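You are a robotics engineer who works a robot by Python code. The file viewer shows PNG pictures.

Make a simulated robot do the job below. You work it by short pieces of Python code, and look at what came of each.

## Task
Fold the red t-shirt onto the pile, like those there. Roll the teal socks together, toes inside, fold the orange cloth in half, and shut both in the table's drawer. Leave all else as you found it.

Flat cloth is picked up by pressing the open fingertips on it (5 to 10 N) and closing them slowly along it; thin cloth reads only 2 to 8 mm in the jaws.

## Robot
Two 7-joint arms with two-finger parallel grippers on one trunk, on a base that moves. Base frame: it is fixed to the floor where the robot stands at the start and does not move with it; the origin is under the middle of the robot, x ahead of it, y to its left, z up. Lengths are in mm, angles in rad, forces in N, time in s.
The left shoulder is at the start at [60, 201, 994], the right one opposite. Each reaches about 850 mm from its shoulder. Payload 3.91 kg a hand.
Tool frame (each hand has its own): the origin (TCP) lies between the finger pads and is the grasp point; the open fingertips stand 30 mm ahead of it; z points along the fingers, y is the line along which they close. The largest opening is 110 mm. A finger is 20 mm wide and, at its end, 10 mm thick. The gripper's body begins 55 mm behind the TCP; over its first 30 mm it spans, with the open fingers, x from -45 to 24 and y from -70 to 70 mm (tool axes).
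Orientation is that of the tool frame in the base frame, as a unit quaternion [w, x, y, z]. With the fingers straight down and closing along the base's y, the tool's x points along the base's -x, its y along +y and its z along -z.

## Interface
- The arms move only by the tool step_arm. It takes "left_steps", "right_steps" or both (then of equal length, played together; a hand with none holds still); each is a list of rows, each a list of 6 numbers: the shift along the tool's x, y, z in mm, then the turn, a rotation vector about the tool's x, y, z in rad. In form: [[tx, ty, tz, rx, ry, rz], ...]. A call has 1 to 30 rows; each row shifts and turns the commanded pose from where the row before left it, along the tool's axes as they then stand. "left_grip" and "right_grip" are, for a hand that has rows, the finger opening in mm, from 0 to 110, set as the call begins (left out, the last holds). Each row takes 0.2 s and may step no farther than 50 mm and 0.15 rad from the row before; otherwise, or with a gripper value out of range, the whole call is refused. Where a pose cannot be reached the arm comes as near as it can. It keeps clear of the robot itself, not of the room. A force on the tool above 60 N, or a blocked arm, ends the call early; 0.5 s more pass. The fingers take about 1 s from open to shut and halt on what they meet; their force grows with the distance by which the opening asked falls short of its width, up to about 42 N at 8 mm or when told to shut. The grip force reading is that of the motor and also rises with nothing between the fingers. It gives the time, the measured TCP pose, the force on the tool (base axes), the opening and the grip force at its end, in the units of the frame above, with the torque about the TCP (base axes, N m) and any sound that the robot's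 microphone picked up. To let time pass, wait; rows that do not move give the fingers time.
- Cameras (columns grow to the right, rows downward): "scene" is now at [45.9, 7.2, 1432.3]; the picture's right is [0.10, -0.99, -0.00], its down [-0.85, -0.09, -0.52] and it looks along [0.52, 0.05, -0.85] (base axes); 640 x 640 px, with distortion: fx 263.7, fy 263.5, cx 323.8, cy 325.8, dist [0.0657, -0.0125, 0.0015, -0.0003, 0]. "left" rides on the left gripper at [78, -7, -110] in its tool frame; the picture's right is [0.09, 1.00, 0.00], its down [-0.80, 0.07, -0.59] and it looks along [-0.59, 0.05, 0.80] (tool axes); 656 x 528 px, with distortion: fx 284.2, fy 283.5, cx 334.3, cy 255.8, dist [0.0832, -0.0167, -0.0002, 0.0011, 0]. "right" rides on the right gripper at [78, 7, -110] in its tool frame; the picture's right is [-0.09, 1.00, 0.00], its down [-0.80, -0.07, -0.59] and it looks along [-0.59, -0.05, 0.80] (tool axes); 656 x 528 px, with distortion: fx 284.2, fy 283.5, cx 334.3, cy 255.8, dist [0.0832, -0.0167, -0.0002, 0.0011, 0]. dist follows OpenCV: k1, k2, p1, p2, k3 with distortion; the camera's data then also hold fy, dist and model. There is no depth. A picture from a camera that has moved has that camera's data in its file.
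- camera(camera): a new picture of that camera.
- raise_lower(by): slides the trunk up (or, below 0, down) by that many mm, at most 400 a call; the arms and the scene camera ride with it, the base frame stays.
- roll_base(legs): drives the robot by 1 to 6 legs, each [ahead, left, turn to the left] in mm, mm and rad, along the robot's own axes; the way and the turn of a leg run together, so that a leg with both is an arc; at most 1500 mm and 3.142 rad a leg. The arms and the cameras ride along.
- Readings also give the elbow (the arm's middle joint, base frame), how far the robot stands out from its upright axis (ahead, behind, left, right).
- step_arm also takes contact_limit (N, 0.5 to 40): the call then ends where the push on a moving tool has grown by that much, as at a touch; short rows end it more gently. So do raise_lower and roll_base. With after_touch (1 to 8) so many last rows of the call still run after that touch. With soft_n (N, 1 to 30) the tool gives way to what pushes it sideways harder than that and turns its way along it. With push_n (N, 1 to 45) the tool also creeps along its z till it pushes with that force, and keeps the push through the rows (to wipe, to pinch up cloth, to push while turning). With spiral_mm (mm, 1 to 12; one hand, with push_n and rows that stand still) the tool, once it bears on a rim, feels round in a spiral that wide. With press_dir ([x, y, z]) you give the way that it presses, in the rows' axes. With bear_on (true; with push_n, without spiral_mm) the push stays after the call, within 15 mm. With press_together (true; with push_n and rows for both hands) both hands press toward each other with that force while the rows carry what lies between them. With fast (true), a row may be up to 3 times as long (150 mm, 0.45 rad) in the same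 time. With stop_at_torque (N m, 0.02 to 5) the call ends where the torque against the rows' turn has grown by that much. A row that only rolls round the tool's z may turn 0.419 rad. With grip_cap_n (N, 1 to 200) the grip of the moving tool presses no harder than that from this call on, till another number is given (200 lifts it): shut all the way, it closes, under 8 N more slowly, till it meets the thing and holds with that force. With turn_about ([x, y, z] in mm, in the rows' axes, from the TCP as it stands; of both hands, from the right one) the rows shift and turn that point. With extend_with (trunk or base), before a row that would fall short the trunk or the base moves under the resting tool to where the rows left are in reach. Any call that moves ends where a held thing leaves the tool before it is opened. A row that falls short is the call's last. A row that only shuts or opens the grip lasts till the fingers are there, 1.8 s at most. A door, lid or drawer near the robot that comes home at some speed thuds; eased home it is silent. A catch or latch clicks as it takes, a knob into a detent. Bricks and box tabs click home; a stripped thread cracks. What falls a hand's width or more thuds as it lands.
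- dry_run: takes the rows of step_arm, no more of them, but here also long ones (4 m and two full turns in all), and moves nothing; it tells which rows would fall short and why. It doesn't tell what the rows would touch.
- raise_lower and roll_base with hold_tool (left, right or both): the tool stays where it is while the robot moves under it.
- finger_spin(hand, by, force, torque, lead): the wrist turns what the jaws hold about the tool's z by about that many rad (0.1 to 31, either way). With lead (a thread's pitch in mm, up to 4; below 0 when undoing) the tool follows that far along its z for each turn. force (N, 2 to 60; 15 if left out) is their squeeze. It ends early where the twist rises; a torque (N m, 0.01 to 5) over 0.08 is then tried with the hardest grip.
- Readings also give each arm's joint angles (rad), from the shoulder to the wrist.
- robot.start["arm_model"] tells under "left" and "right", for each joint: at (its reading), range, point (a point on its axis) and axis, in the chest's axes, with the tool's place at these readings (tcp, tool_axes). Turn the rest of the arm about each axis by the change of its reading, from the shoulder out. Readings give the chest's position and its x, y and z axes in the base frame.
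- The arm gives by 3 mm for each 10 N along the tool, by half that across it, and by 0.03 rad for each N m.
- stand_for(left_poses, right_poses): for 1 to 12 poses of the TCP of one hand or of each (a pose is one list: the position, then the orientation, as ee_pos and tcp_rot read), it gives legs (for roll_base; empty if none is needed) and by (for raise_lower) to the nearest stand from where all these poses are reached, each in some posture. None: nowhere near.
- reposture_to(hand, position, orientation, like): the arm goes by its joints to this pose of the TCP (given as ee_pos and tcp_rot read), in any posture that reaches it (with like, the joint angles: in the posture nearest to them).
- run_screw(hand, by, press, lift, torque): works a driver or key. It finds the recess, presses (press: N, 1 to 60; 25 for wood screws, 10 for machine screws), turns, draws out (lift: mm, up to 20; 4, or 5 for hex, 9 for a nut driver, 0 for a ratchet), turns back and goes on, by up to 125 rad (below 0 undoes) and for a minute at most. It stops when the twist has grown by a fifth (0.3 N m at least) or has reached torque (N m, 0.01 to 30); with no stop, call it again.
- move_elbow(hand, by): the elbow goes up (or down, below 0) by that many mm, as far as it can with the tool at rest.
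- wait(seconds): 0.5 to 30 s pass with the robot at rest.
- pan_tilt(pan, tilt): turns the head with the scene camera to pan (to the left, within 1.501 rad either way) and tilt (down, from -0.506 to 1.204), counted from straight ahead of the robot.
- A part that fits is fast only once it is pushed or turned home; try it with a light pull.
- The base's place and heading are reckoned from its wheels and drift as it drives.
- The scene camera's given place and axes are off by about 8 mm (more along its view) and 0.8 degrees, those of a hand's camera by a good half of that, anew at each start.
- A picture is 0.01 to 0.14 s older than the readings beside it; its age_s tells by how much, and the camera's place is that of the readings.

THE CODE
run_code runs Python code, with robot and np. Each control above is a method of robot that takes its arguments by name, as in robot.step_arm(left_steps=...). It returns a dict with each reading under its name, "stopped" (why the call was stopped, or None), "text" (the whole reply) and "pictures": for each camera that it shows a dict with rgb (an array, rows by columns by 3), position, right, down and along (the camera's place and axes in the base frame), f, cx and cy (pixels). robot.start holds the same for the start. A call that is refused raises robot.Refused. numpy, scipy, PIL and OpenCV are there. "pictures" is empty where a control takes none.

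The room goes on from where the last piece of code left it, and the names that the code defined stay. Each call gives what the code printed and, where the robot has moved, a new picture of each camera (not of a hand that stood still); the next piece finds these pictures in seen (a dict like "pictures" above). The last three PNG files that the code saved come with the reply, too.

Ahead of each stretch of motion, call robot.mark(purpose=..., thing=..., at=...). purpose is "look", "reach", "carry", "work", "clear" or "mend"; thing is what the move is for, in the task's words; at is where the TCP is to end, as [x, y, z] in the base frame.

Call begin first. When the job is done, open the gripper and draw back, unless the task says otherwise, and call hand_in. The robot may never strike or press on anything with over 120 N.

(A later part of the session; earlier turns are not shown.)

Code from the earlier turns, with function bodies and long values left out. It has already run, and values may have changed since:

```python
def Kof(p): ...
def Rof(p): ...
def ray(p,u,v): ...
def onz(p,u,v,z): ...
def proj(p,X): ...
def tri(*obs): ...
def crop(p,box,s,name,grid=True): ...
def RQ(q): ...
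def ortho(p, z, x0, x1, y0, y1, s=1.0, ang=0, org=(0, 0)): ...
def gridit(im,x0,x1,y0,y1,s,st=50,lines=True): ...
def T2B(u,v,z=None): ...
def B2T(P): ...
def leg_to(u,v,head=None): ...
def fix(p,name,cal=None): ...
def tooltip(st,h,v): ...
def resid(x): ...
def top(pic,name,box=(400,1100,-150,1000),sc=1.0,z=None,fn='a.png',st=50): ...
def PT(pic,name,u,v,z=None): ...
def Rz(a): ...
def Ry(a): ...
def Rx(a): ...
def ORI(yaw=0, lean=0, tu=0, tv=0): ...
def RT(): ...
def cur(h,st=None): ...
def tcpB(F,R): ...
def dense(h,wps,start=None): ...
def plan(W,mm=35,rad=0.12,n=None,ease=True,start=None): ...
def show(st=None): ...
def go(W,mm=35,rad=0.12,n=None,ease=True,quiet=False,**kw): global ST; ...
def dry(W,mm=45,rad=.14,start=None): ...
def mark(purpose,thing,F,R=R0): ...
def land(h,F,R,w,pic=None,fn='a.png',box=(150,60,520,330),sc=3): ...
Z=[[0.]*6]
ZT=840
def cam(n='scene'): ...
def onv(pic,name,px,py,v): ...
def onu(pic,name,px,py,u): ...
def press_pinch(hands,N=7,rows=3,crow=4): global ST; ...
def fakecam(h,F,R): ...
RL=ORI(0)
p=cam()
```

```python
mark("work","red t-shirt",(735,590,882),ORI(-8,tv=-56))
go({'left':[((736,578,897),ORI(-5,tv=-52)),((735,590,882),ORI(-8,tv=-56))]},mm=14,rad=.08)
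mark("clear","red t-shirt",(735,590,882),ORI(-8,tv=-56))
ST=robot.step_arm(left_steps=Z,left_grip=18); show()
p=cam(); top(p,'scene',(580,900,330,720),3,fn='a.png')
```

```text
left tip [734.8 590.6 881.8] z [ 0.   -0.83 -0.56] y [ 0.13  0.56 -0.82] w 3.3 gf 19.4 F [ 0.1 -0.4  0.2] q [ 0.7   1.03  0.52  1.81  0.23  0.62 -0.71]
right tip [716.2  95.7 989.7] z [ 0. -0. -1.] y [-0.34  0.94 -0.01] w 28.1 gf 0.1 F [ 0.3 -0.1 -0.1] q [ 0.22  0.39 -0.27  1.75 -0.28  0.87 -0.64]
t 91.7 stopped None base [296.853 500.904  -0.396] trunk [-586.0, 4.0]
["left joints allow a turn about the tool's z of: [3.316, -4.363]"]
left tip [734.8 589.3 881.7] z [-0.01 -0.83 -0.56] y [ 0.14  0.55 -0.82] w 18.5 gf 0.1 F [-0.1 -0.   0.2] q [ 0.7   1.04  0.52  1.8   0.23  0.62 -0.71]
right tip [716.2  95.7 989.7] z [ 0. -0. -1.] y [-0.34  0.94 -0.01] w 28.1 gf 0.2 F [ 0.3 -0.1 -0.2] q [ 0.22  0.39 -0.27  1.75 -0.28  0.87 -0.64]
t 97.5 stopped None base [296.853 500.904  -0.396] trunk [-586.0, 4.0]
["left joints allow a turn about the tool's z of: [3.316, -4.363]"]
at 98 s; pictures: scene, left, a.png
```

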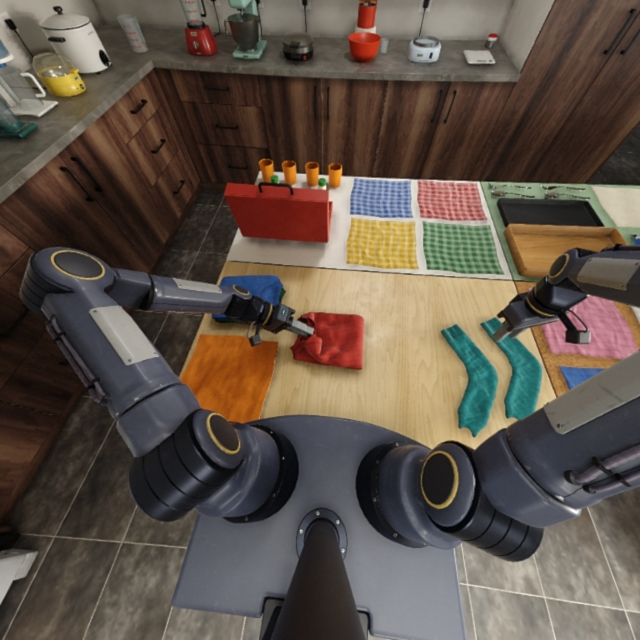

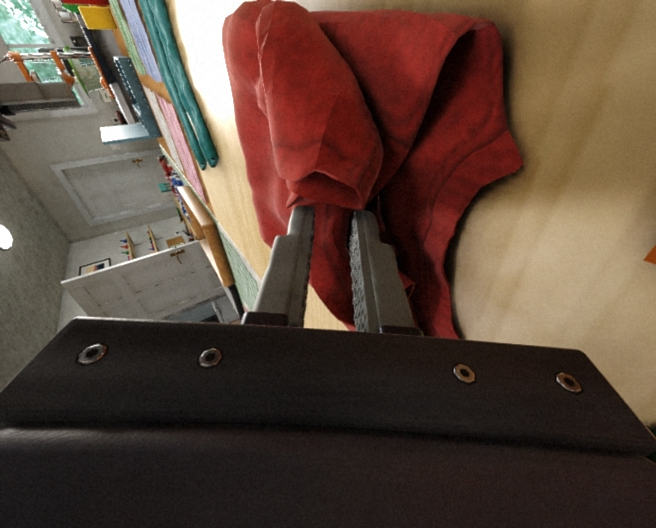

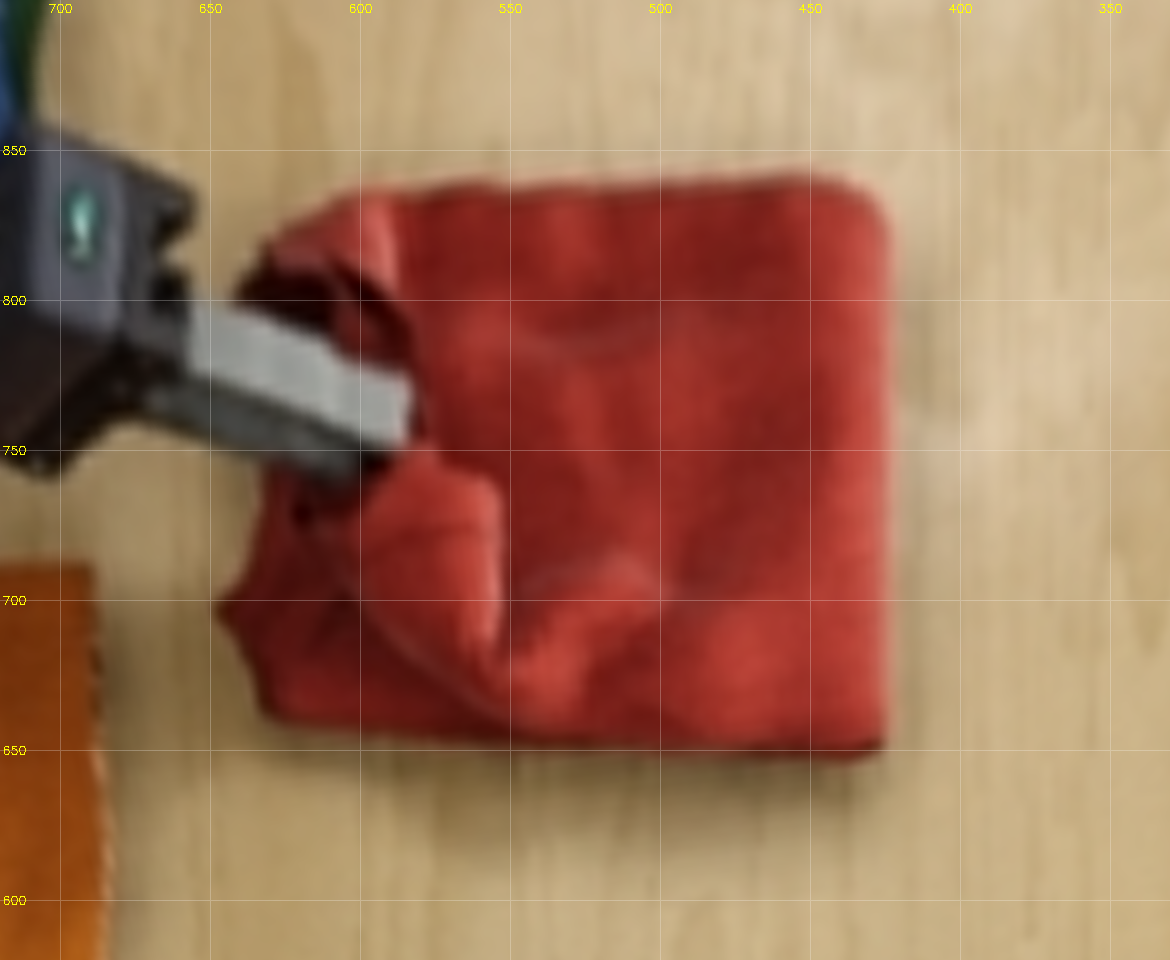

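```python
mark("clear","red t-shirt",(715,590,955),ORI(0,tv=-22))
go({'left':[((735,622,892),ORI(-8,tv=-54)),((728,625,930),ORI(-4,tv=-40)),((715,590,955),ORI(0,tv=-22))]},mm=22,rad=.1)
p=cam(); top(p,'scene',(580,900,330,720),3,fn='a.png'); crop(cam('left'),(150,0,560,330),3,'b.png')
```

```text
left tip [715.5 590.5 955.7] z [ 0.01 -0.37 -0.93] y [ 0.    0.93 -0.37] w 18.5 gf 0.0 F [ 0.1 -0.1  0. ] q [-0.03  0.58  0.08  1.99 -0.02  0.56  0.12]
right tip [716.2  95.4 989.5] z [ 0. -0. -1.] y [-0.34  0.94 -0.01] w 28.1 gf 0.1 F [ 0.3 -0.1 -0.3] q [ 0.22  0.39 -0.27  1.75 -0.28  0.87 -0.64]
t 100.0 stopped None base [296.853 500.904  -0.396] trunk [-586.0, 4.0]
["left joints allow a turn about the tool's z of: [4.014, -3.84]"]
at 100 s; pictures: scene, left, a.png, b.png
```

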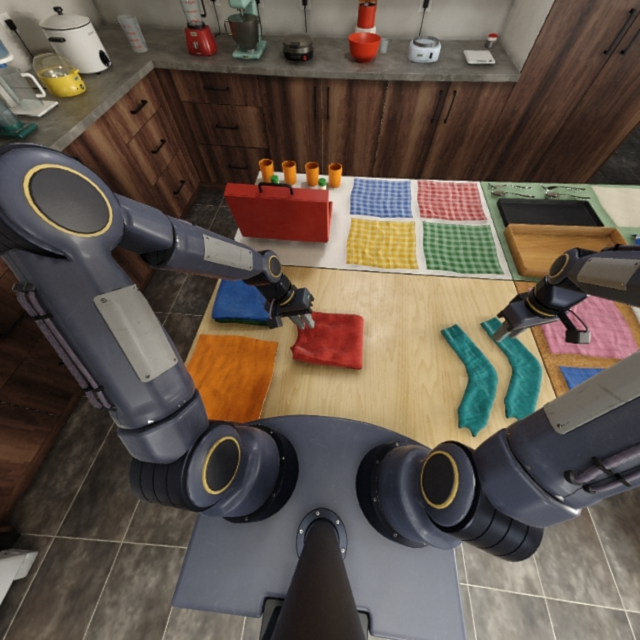

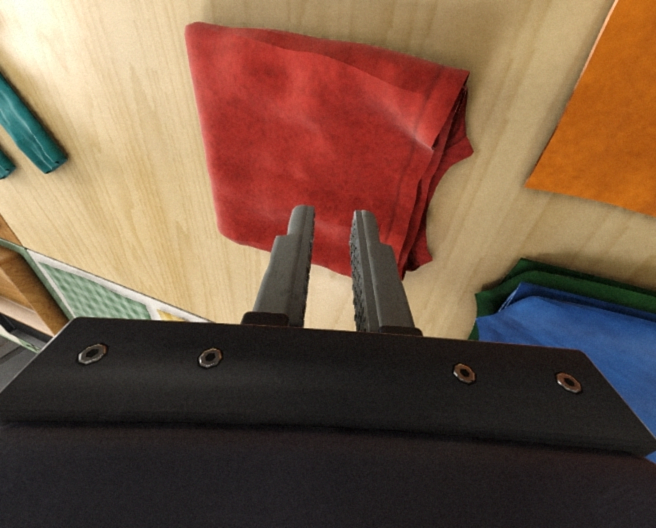

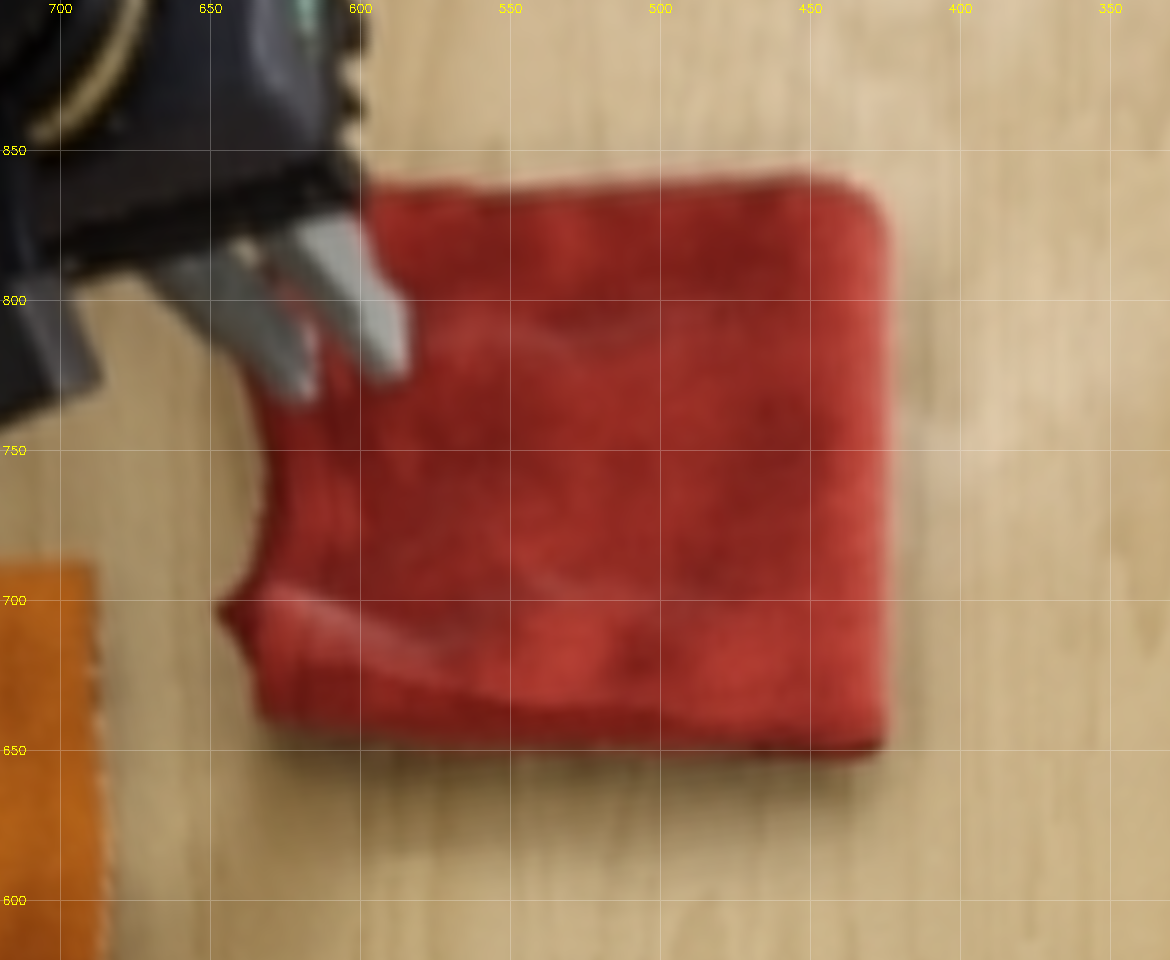

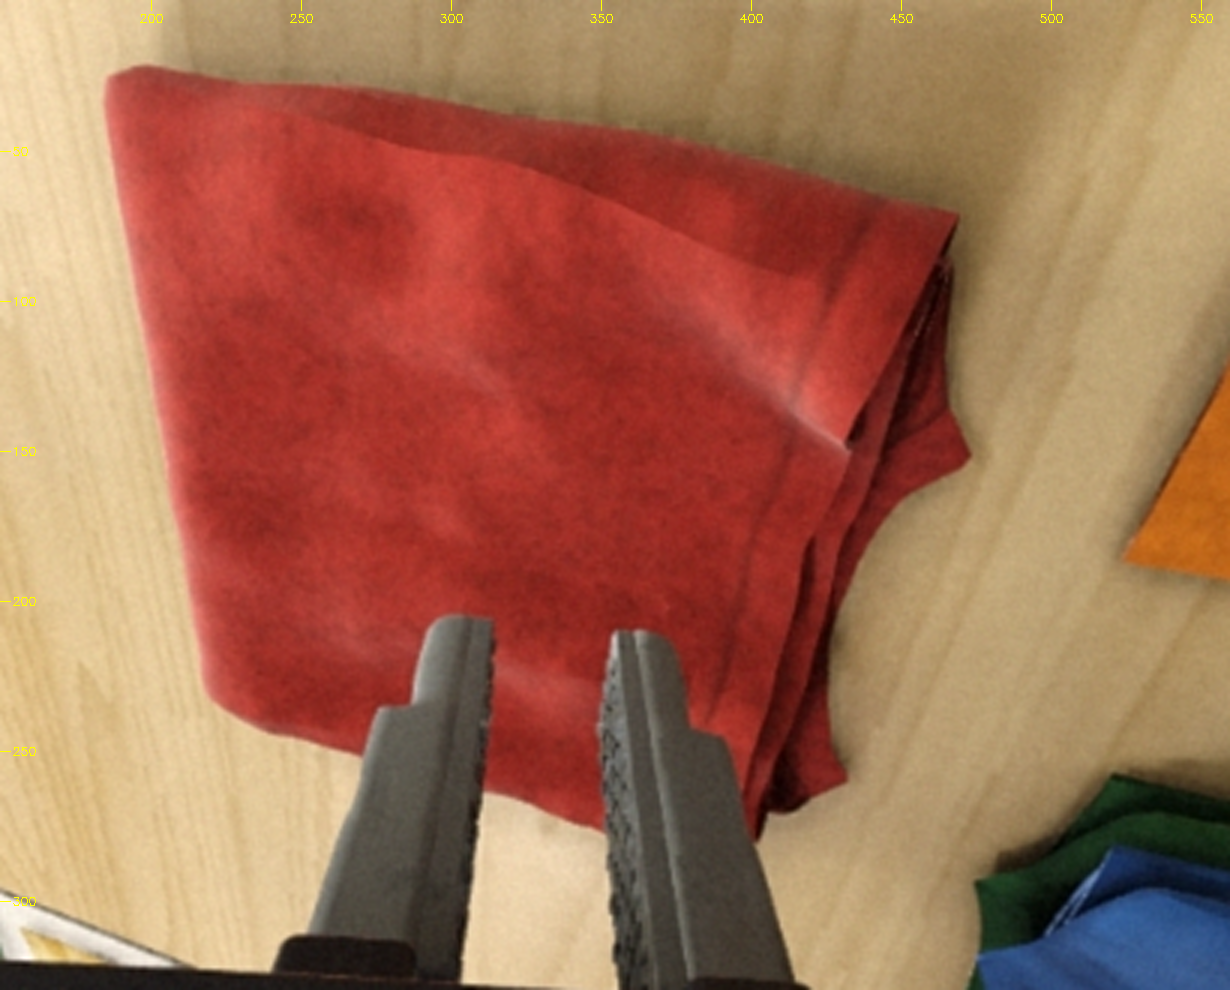

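```python
RL=ORI(0,tv=3)
mark("reach","red t-shirt",(738,444,890),RL)
go({'left':[((730,490,935),ORI(0,tv=-5)),((738,444,890),RL)]},mm=30,rad=.11,left_grip=56)
land('left',(738,444,ZT+8),RL,56,pic=cam('left'),fn='b.png')
R1=ORI(-3,tv=-50)
dry({'left':[((738,444,846),RL),((745,520,930),ORI(0)),((800,640,1075),ORI(0,tv=-8)),((862,715,1075),ORI(0,tv=-12)),((857,830,950),ORI(-2,tv=-35)),((853,880,895),R1),((853,925,925),R1)]})
```

```text
left tip [736.7 443.6 889.4] z [-0.    0.05 -1.  ] y [-0.    1.    0.05] w 55.5 gf 0.1 F [0.2 0.1 0.1] q [-0.73  1.08 -0.21  1.55 -0.2   0.76  0.77]
right tip [716.2  94.7 989.3] z [ 0. -0. -1.] y [-0.34  0.94 -0.01] w 28.1 gf 0.1 F [ 0.2 -0.3 -0.3] q [ 0.22  0.39 -0.27  1.75 -0.28  0.87 -0.64]
t 102.6 stopped None base [296.853 500.904  -0.396] trunk [-586.0, 4.0]
["left joints allow a turn about the tool's z of: [4.363, -3.142]"]
19 every row is in reach
at 103 s; pictures: scene, left, b.png
```

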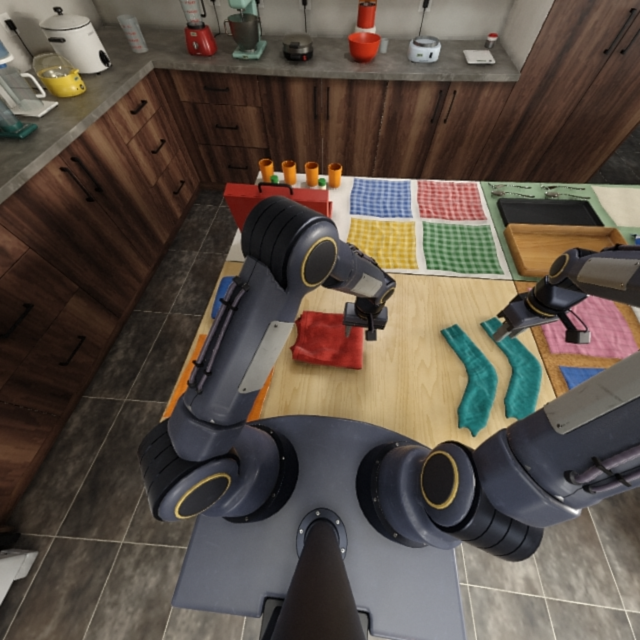

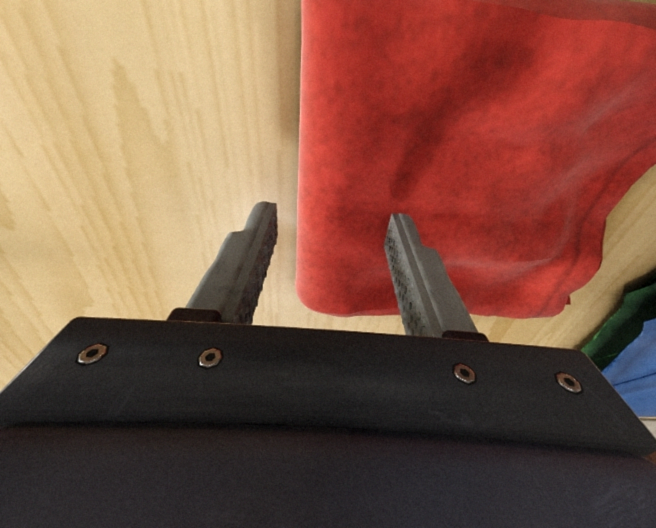

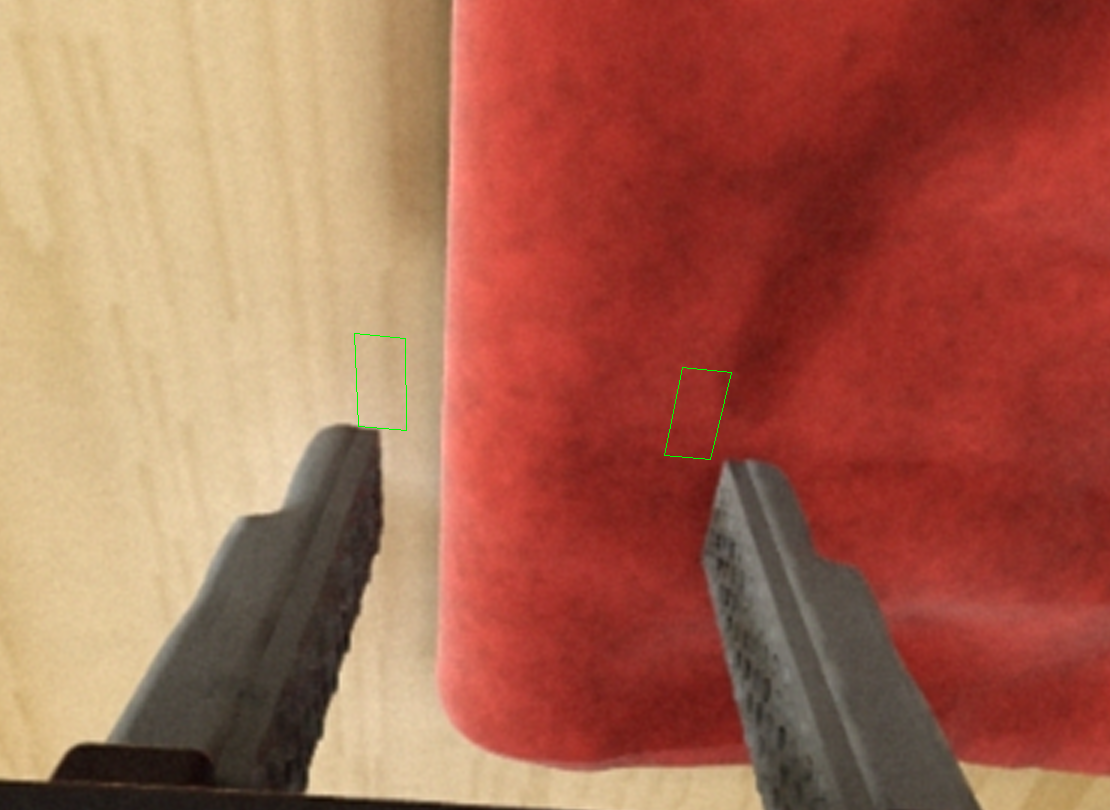

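```python
mark("work","red t-shirt",(738,447,846),RL)
go({'left':[((738,447,850),RL)]},n=4,quiet=True)
press_pinch(('left',),rows=4)
crop(cam('left'),(200,0,500,330),3,'b.png')
```

```text
left tip [738.4 446.6 848.8] z [-0.01  0.06 -1.  ] y [-0.    1.    0.06] w 55.5 gf 0.0 F [-0.2 -0.9  4.9] q [-0.7   1.17 -0.22  1.54 -0.21  0.69  0.77]
right tip [716.1  94.8 989.3] z [ 0. -0. -1.] y [-0.34  0.94 -0.01] w 28.1 gf 0.0 F [ 0.2 -0.2 -0.2] q [ 0.22  0.39 -0.27  1.75 -0.28  0.87 -0.64]
t 104.9 stopped None base [296.853 500.904  -0.396] trunk [-586.0, 4.0]
["left joints allow a turn about the tool's z of: [4.363, -3.142]"]
left tip [738.7 447.4 848.8] z [ 0.    0.06 -1.  ] y [0.   1.   0.06] w 14.1 gf 4.8 F [-0.5  0.4  7.3] q [-0.71  1.17 -0.22  1.54 -0.21  0.68  0.78]
right tip [716.1  94.8 989.4] z [ 0. -0. -1.] y [-0.34  0.94 -0.01] w 28.1 gf 0.1 F [ 0.2 -0.2 -0.2] q [ 0.22  0.39 -0.27  1.75 -0.28  0.87 -0.64]
t 109.1 stopped None base [296.853 500.904  -0.396] trunk [-586.0, 4.0]
["left joints allow a turn about the tool's z of: [4.363, -3.142]"]
at 110 s; pictures: scene, left, b.png
```

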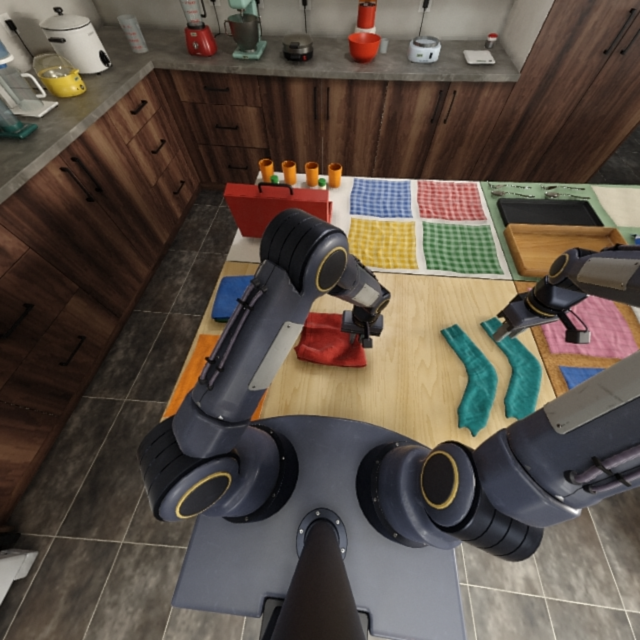

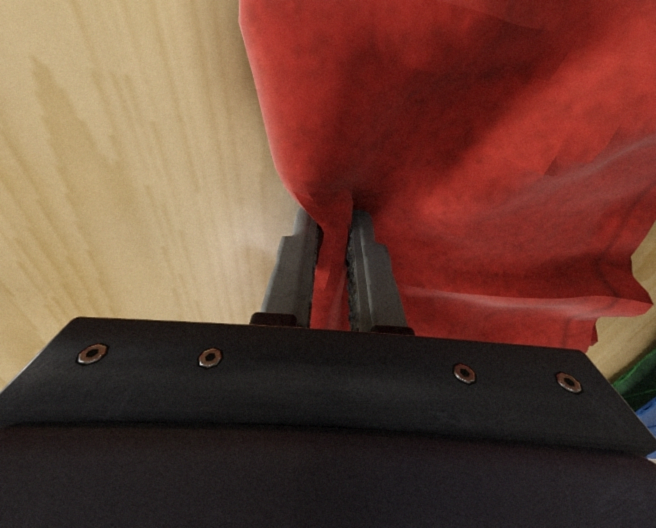

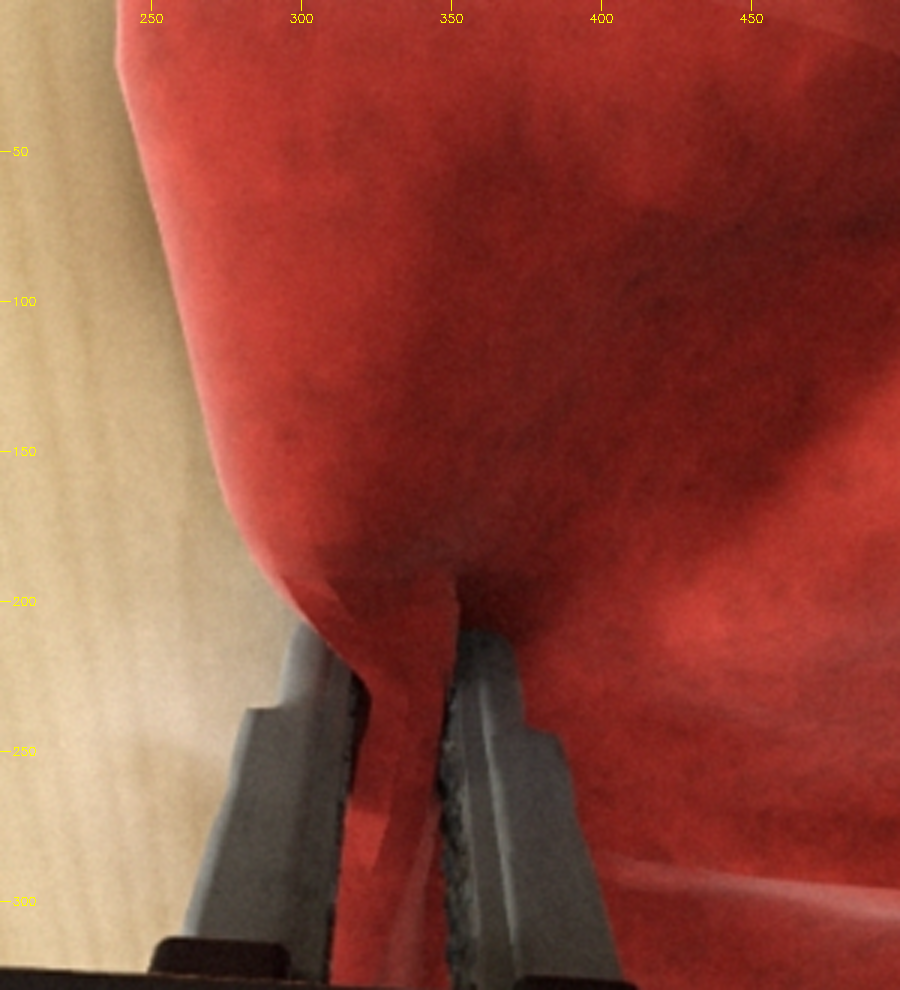

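```python
ST=robot.step_arm(left_steps=Z*2,left_grip=0,grip_cap_n=22); show()
mark("carry","red t-shirt",(800,615,1080),ORI(0,tv=-8))
go({'left':[((739,470,900),ORI(0,tv=3)),((742,530,980),ORI(0,tv=0)),((755,585,1055),ORI(0,tv=-4)),((800,615,1080),ORI(0,tv=-8))]},mm=24,rad=.08)
p=cam(); crop(p,(200,220,420,400),5,'a.png')
```

```text
left tip [738.8 447.4 848.9] z [ 0.    0.06 -1.  ] y [-0.    1.    0.06] w 10.4 gf 19.5 F [-0.7  0.7  6.8] q [-0.71  1.17 -0.22  1.54 -0.21  0.68  0.78]
right tip [716.2  94.8 989.4] z [ 0. -0. -1.] y [-0.34  0.94 -0.01] w 28.1 gf 0.1 F [ 0.1 -0.4 -0.3] q [ 0.22  0.39 -0.27  1.75 -0.28  0.87 -0.64]
t 110.7 stopped None base [296.853 500.904  -0.396] trunk [-586.0, 4.0]
["left joints allow a turn about the tool's z of: [4.363, -3.142]"]
left tip [ 800.1  616.3 1076.9] z [-0.   -0.15 -0.99] y [-0.    0.99 -0.15] w 9.6 gf 20.5 F [-0.   0.1 -0.6] q [-0.37  0.56 -0.18  1.51 -0.11  1.13  0.26]
right tip [716.1  95.2 989.6] z [ 0. -0. -1.] y [-0.34  0.94 -0.01] w 28.1 gf 0.0 F [ 0.  -0.3 -0.4] q [ 0.22  0.39 -0.27  1.75 -0.28  0.87 -0.64]
t 114.2 stopped None base [296.853 500.904  -0.396] trunk [-586.0, 4.0]
["left joints allow a turn about the tool's z of: [3.84, -3.491]"]
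at 115 s; pictures: scene, left, a.png
```

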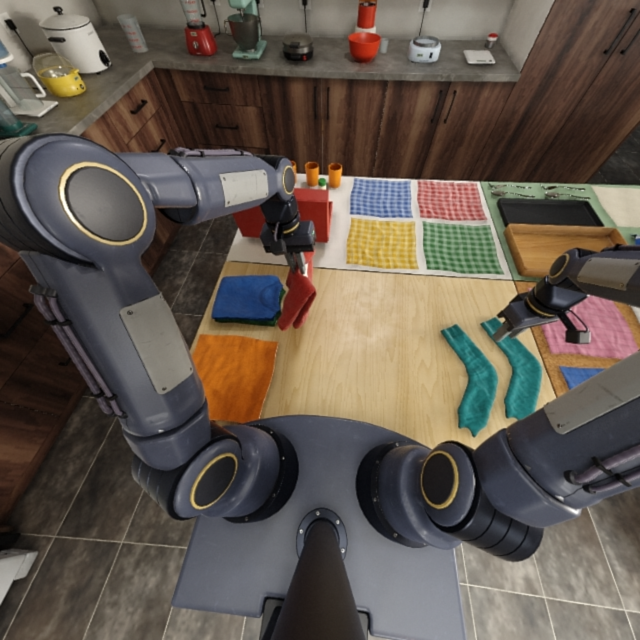

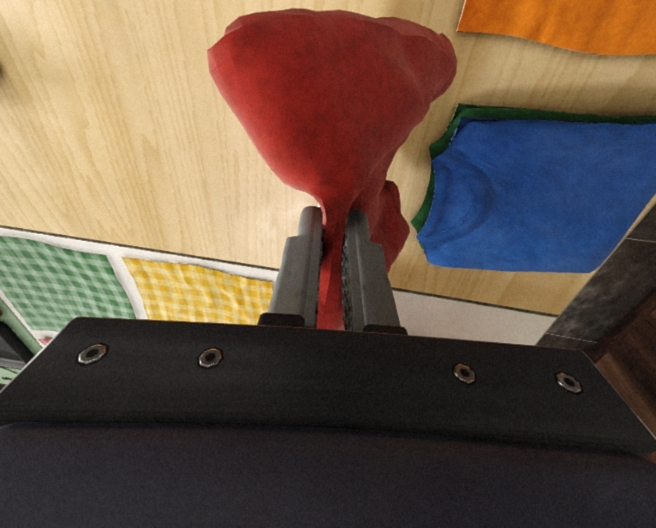

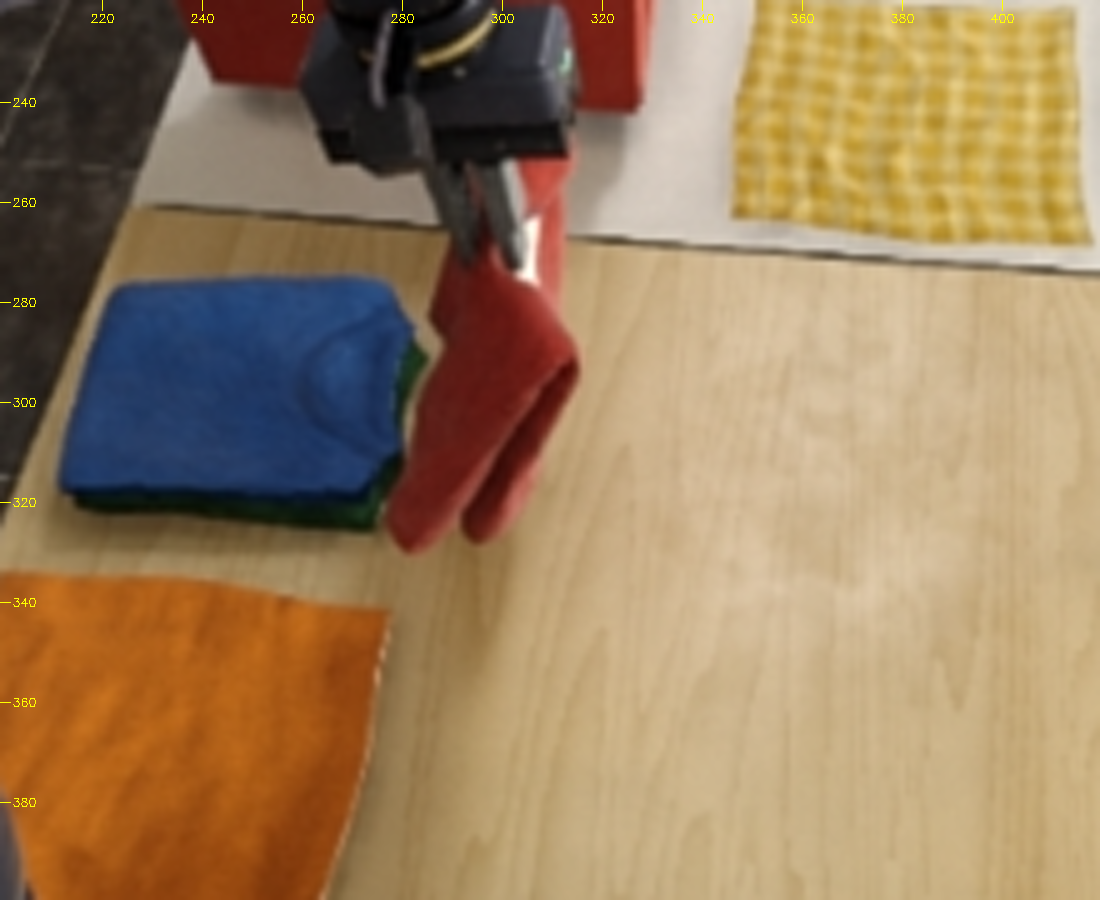

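```python
def TT(*obs):
    X,e=tri(*[(fix(p,n),u,v) for p,n,u,v in obs]); return B2T(X).round(1),e
sp,lp=seen['scene'],seen['left']
print('fold corner',TT((sp,'scene',315,293),(lp,'left',209,55)))
print('hem near',TT((sp,'scene',277,324),(lp,'left',456,66)))
print('hem near low',TT((sp,'scene',282,330),(lp,'left',440,36)))
print('hem far',TT((sp,'scene',285.5,282),(lp,'left',409,230)))
for n,a,b in (('blue collar near',(280,310),(433,160)),('blue collar far',(282.5,285),(418,236)),('blue NR',(273,317),(463,121)),('green NR',(275,325.5),(459,104)),('green col far',(285,291),(411,222)),('blue FL',(222,277),(592,272))):
    print(n,TT((sp,'scene',*a),(lp,'left',*b)))
top(sp,'scene',(700,1020,640,980),3,z=868,fn='a.png'); top(lp,'left',(700,1020,640,980),3,z=868,fn='b.png')
crop(lp,(180,0,500,330),3,'c.png')
```

```text
fold corner (array([ 735.6,  566.6, 1079. ]), [2.7, 2.7])
hem near (array([734.9, 684.6, 912.5]), [0.5, 0.5])
hem near low (array([718.1, 666.8, 909.4]), [0.6, 0.6])
hem far (array([867.1, 679.9, 946.9]), [0.8, 0.8])
blue collar near (array([823.1, 701.4, 854.5]), [0.5, 0.5])
blue collar far (array([914.2, 708. , 872.5]), [1.1, 1.1])
blue NR (array([776.6, 711.1, 882.1]), [0.7, 0.7])
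green NR (array([767.2, 709.6, 846.2]), [1.8, 1.8])
green col far (array([908.3, 700.2, 848. ]), [0.1, 0.1])
blue FL (array([926.7, 920.3, 871.8]), [0.4, 0.4])
at 115 s; pictures: a.png, b.png, c.png
```

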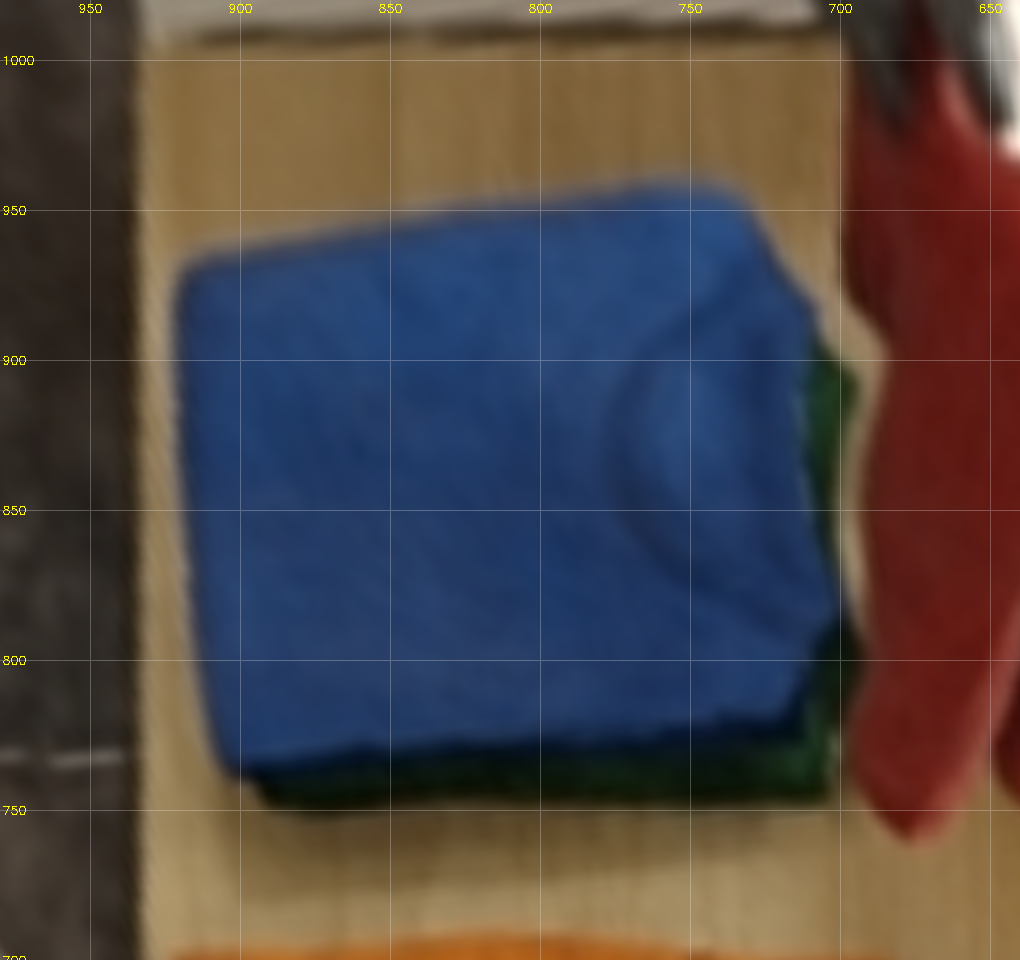

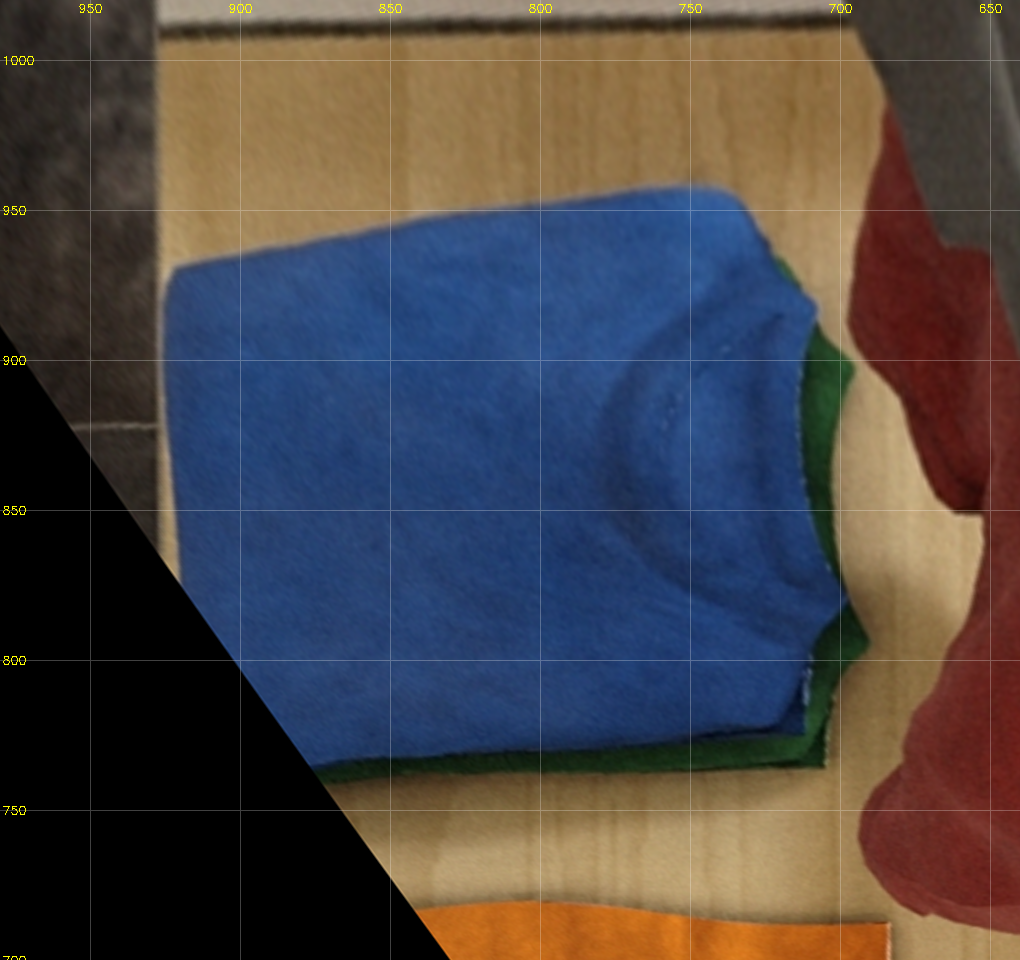

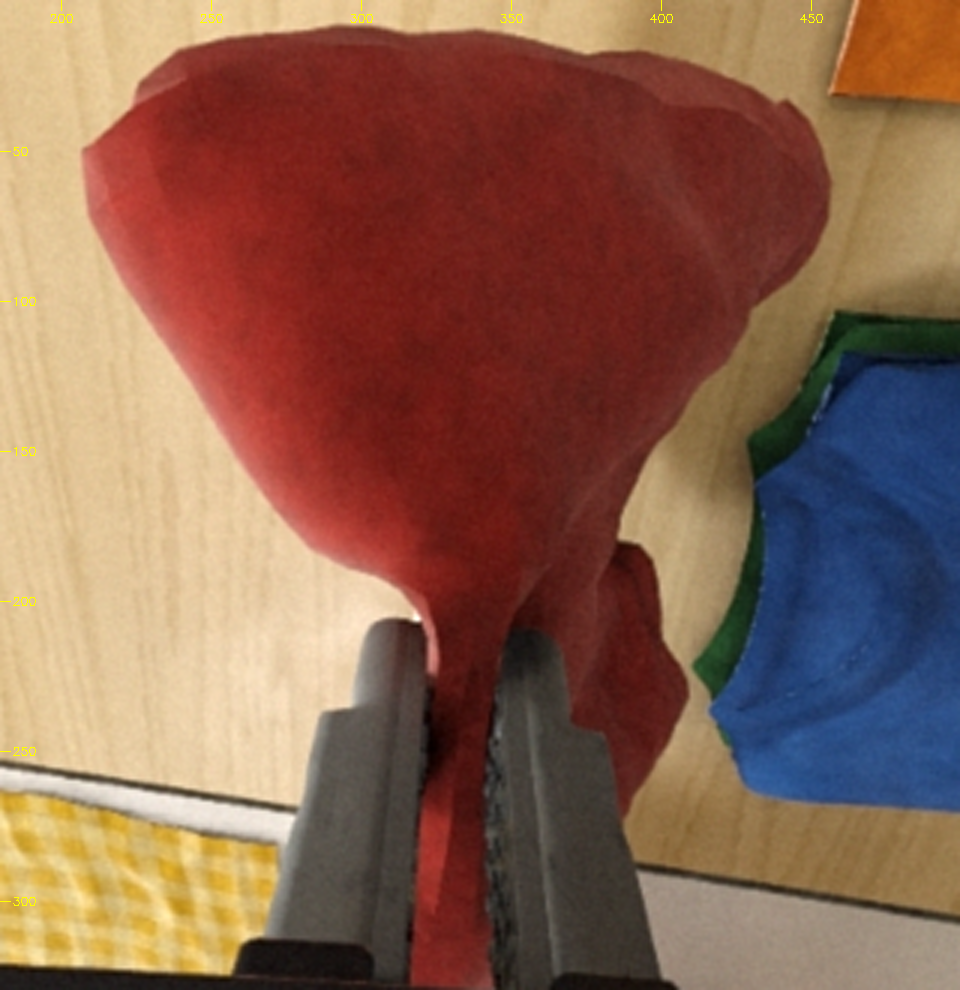

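```python
R1=ORI(0,tv=-58)
mark("carry","red t-shirt",(864,700,1085),R1)
W={'left':[((835,650,1085),ORI(0,tv=-35)),((864,700,1085),R1)]}
dry({'left':W['left']+[((860,770,1020),R1),((856,840,950),R1),((853,882,903),ORI(0,tv=-56))]})
go(W,mm=25,rad=.09)
p=cam(); crop(p,(180,220,400,400),5,'a.png')
```

```text
13 every row is in reach
left tip [ 865.1  699.2 1084.8] z [-0.   -0.85 -0.53] y [ 0.01  0.53 -0.85] w 8.9 gf 19.2 F [ 0.1 -0.3  0. ] q [ 0.35  0.78  0.09  1.16  0.57  1.44 -0.43]
right tip [716.3  95.8 989.7] z [ 0. -0. -1.] y [-0.34  0.94 -0.01] w 28.1 gf 0.2 F [ 0.1 -0.3 -0.2] q [ 0.22  0.39 -0.27  1.75 -0.28  0.87 -0.64]
t 119.1 stopped None base [296.853 500.904  -0.396] trunk [-586.0, 4.0]
["left joints allow a turn about the tool's z of: [3.316, -3.665]"]
at 120 s; pictures: scene, left, a.png
```

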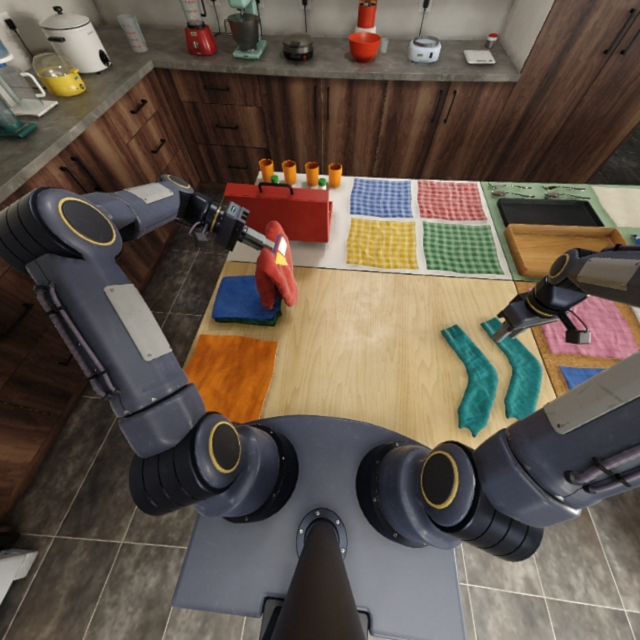

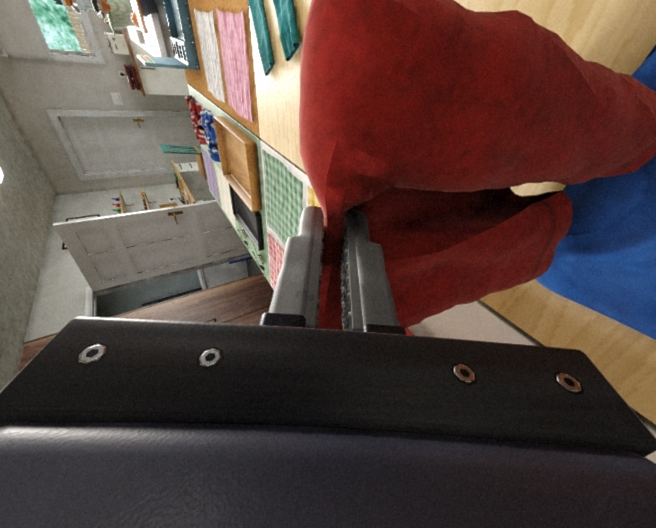

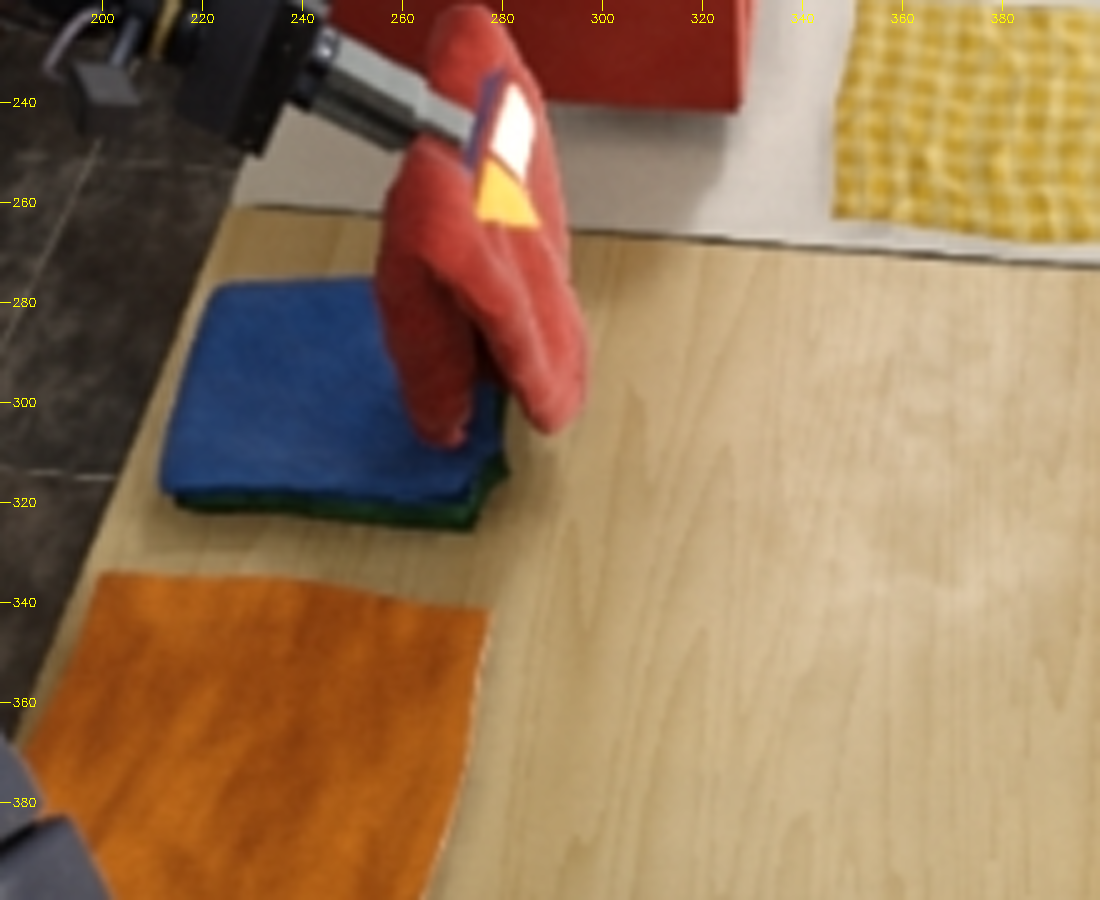

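```python
sp=seen['scene']
print([PT(sp,'scene',269,309,z) for z in(890,910)],[PT(sp,'scene',289,306,z) for z in(880,900)],[PT(seen['left'],'left',572,200,z) for z in(890,910)])
mark("carry","red t-shirt",(859,835,1000),R1)
go({'left':[((864,712,1068),R1),((863,765,1048),R1),((859,835,1000),R1)]},mm=20,rad=.09)
p=cam(); crop(p,(180,220,400,400),5,'a.png')
```

```text
[array([799.9, 727. , 890. ]), array([786.8, 720.7, 910. ])] [array([824.9, 668.8, 880. ]), array([811.3, 664.3, 900. ])] [array([873.7, 728.2, 890. ]), array([867.7, 733.8, 910. ])]
left tip [857.6 834.9 999.6] z [ 0.   -0.85 -0.53] y [-0.    0.53 -0.85] w 8.9 gf 19.0 F [ 0.1 -0.2 -0.2] q [ 0.59  1.02  0.06  0.82  0.51  1.68 -0.59]
right tip [716.3  96.1 989.9] z [ 0.   -0.01 -1.  ] y [-0.34  0.94 -0.01] w 28.1 gf 0.0 F [ 0.1 -0.2 -0.3] q [ 0.22  0.39 -0.27  1.75 -0.28  0.87 -0.64]
t 121.9 stopped None base [296.853 500.904  -0.396] trunk [-586.0, 4.0]
["left joints allow a turn about the tool's z of: [2.618, -3.665]"]
at 122 s; pictures: scene, left, a.png
```

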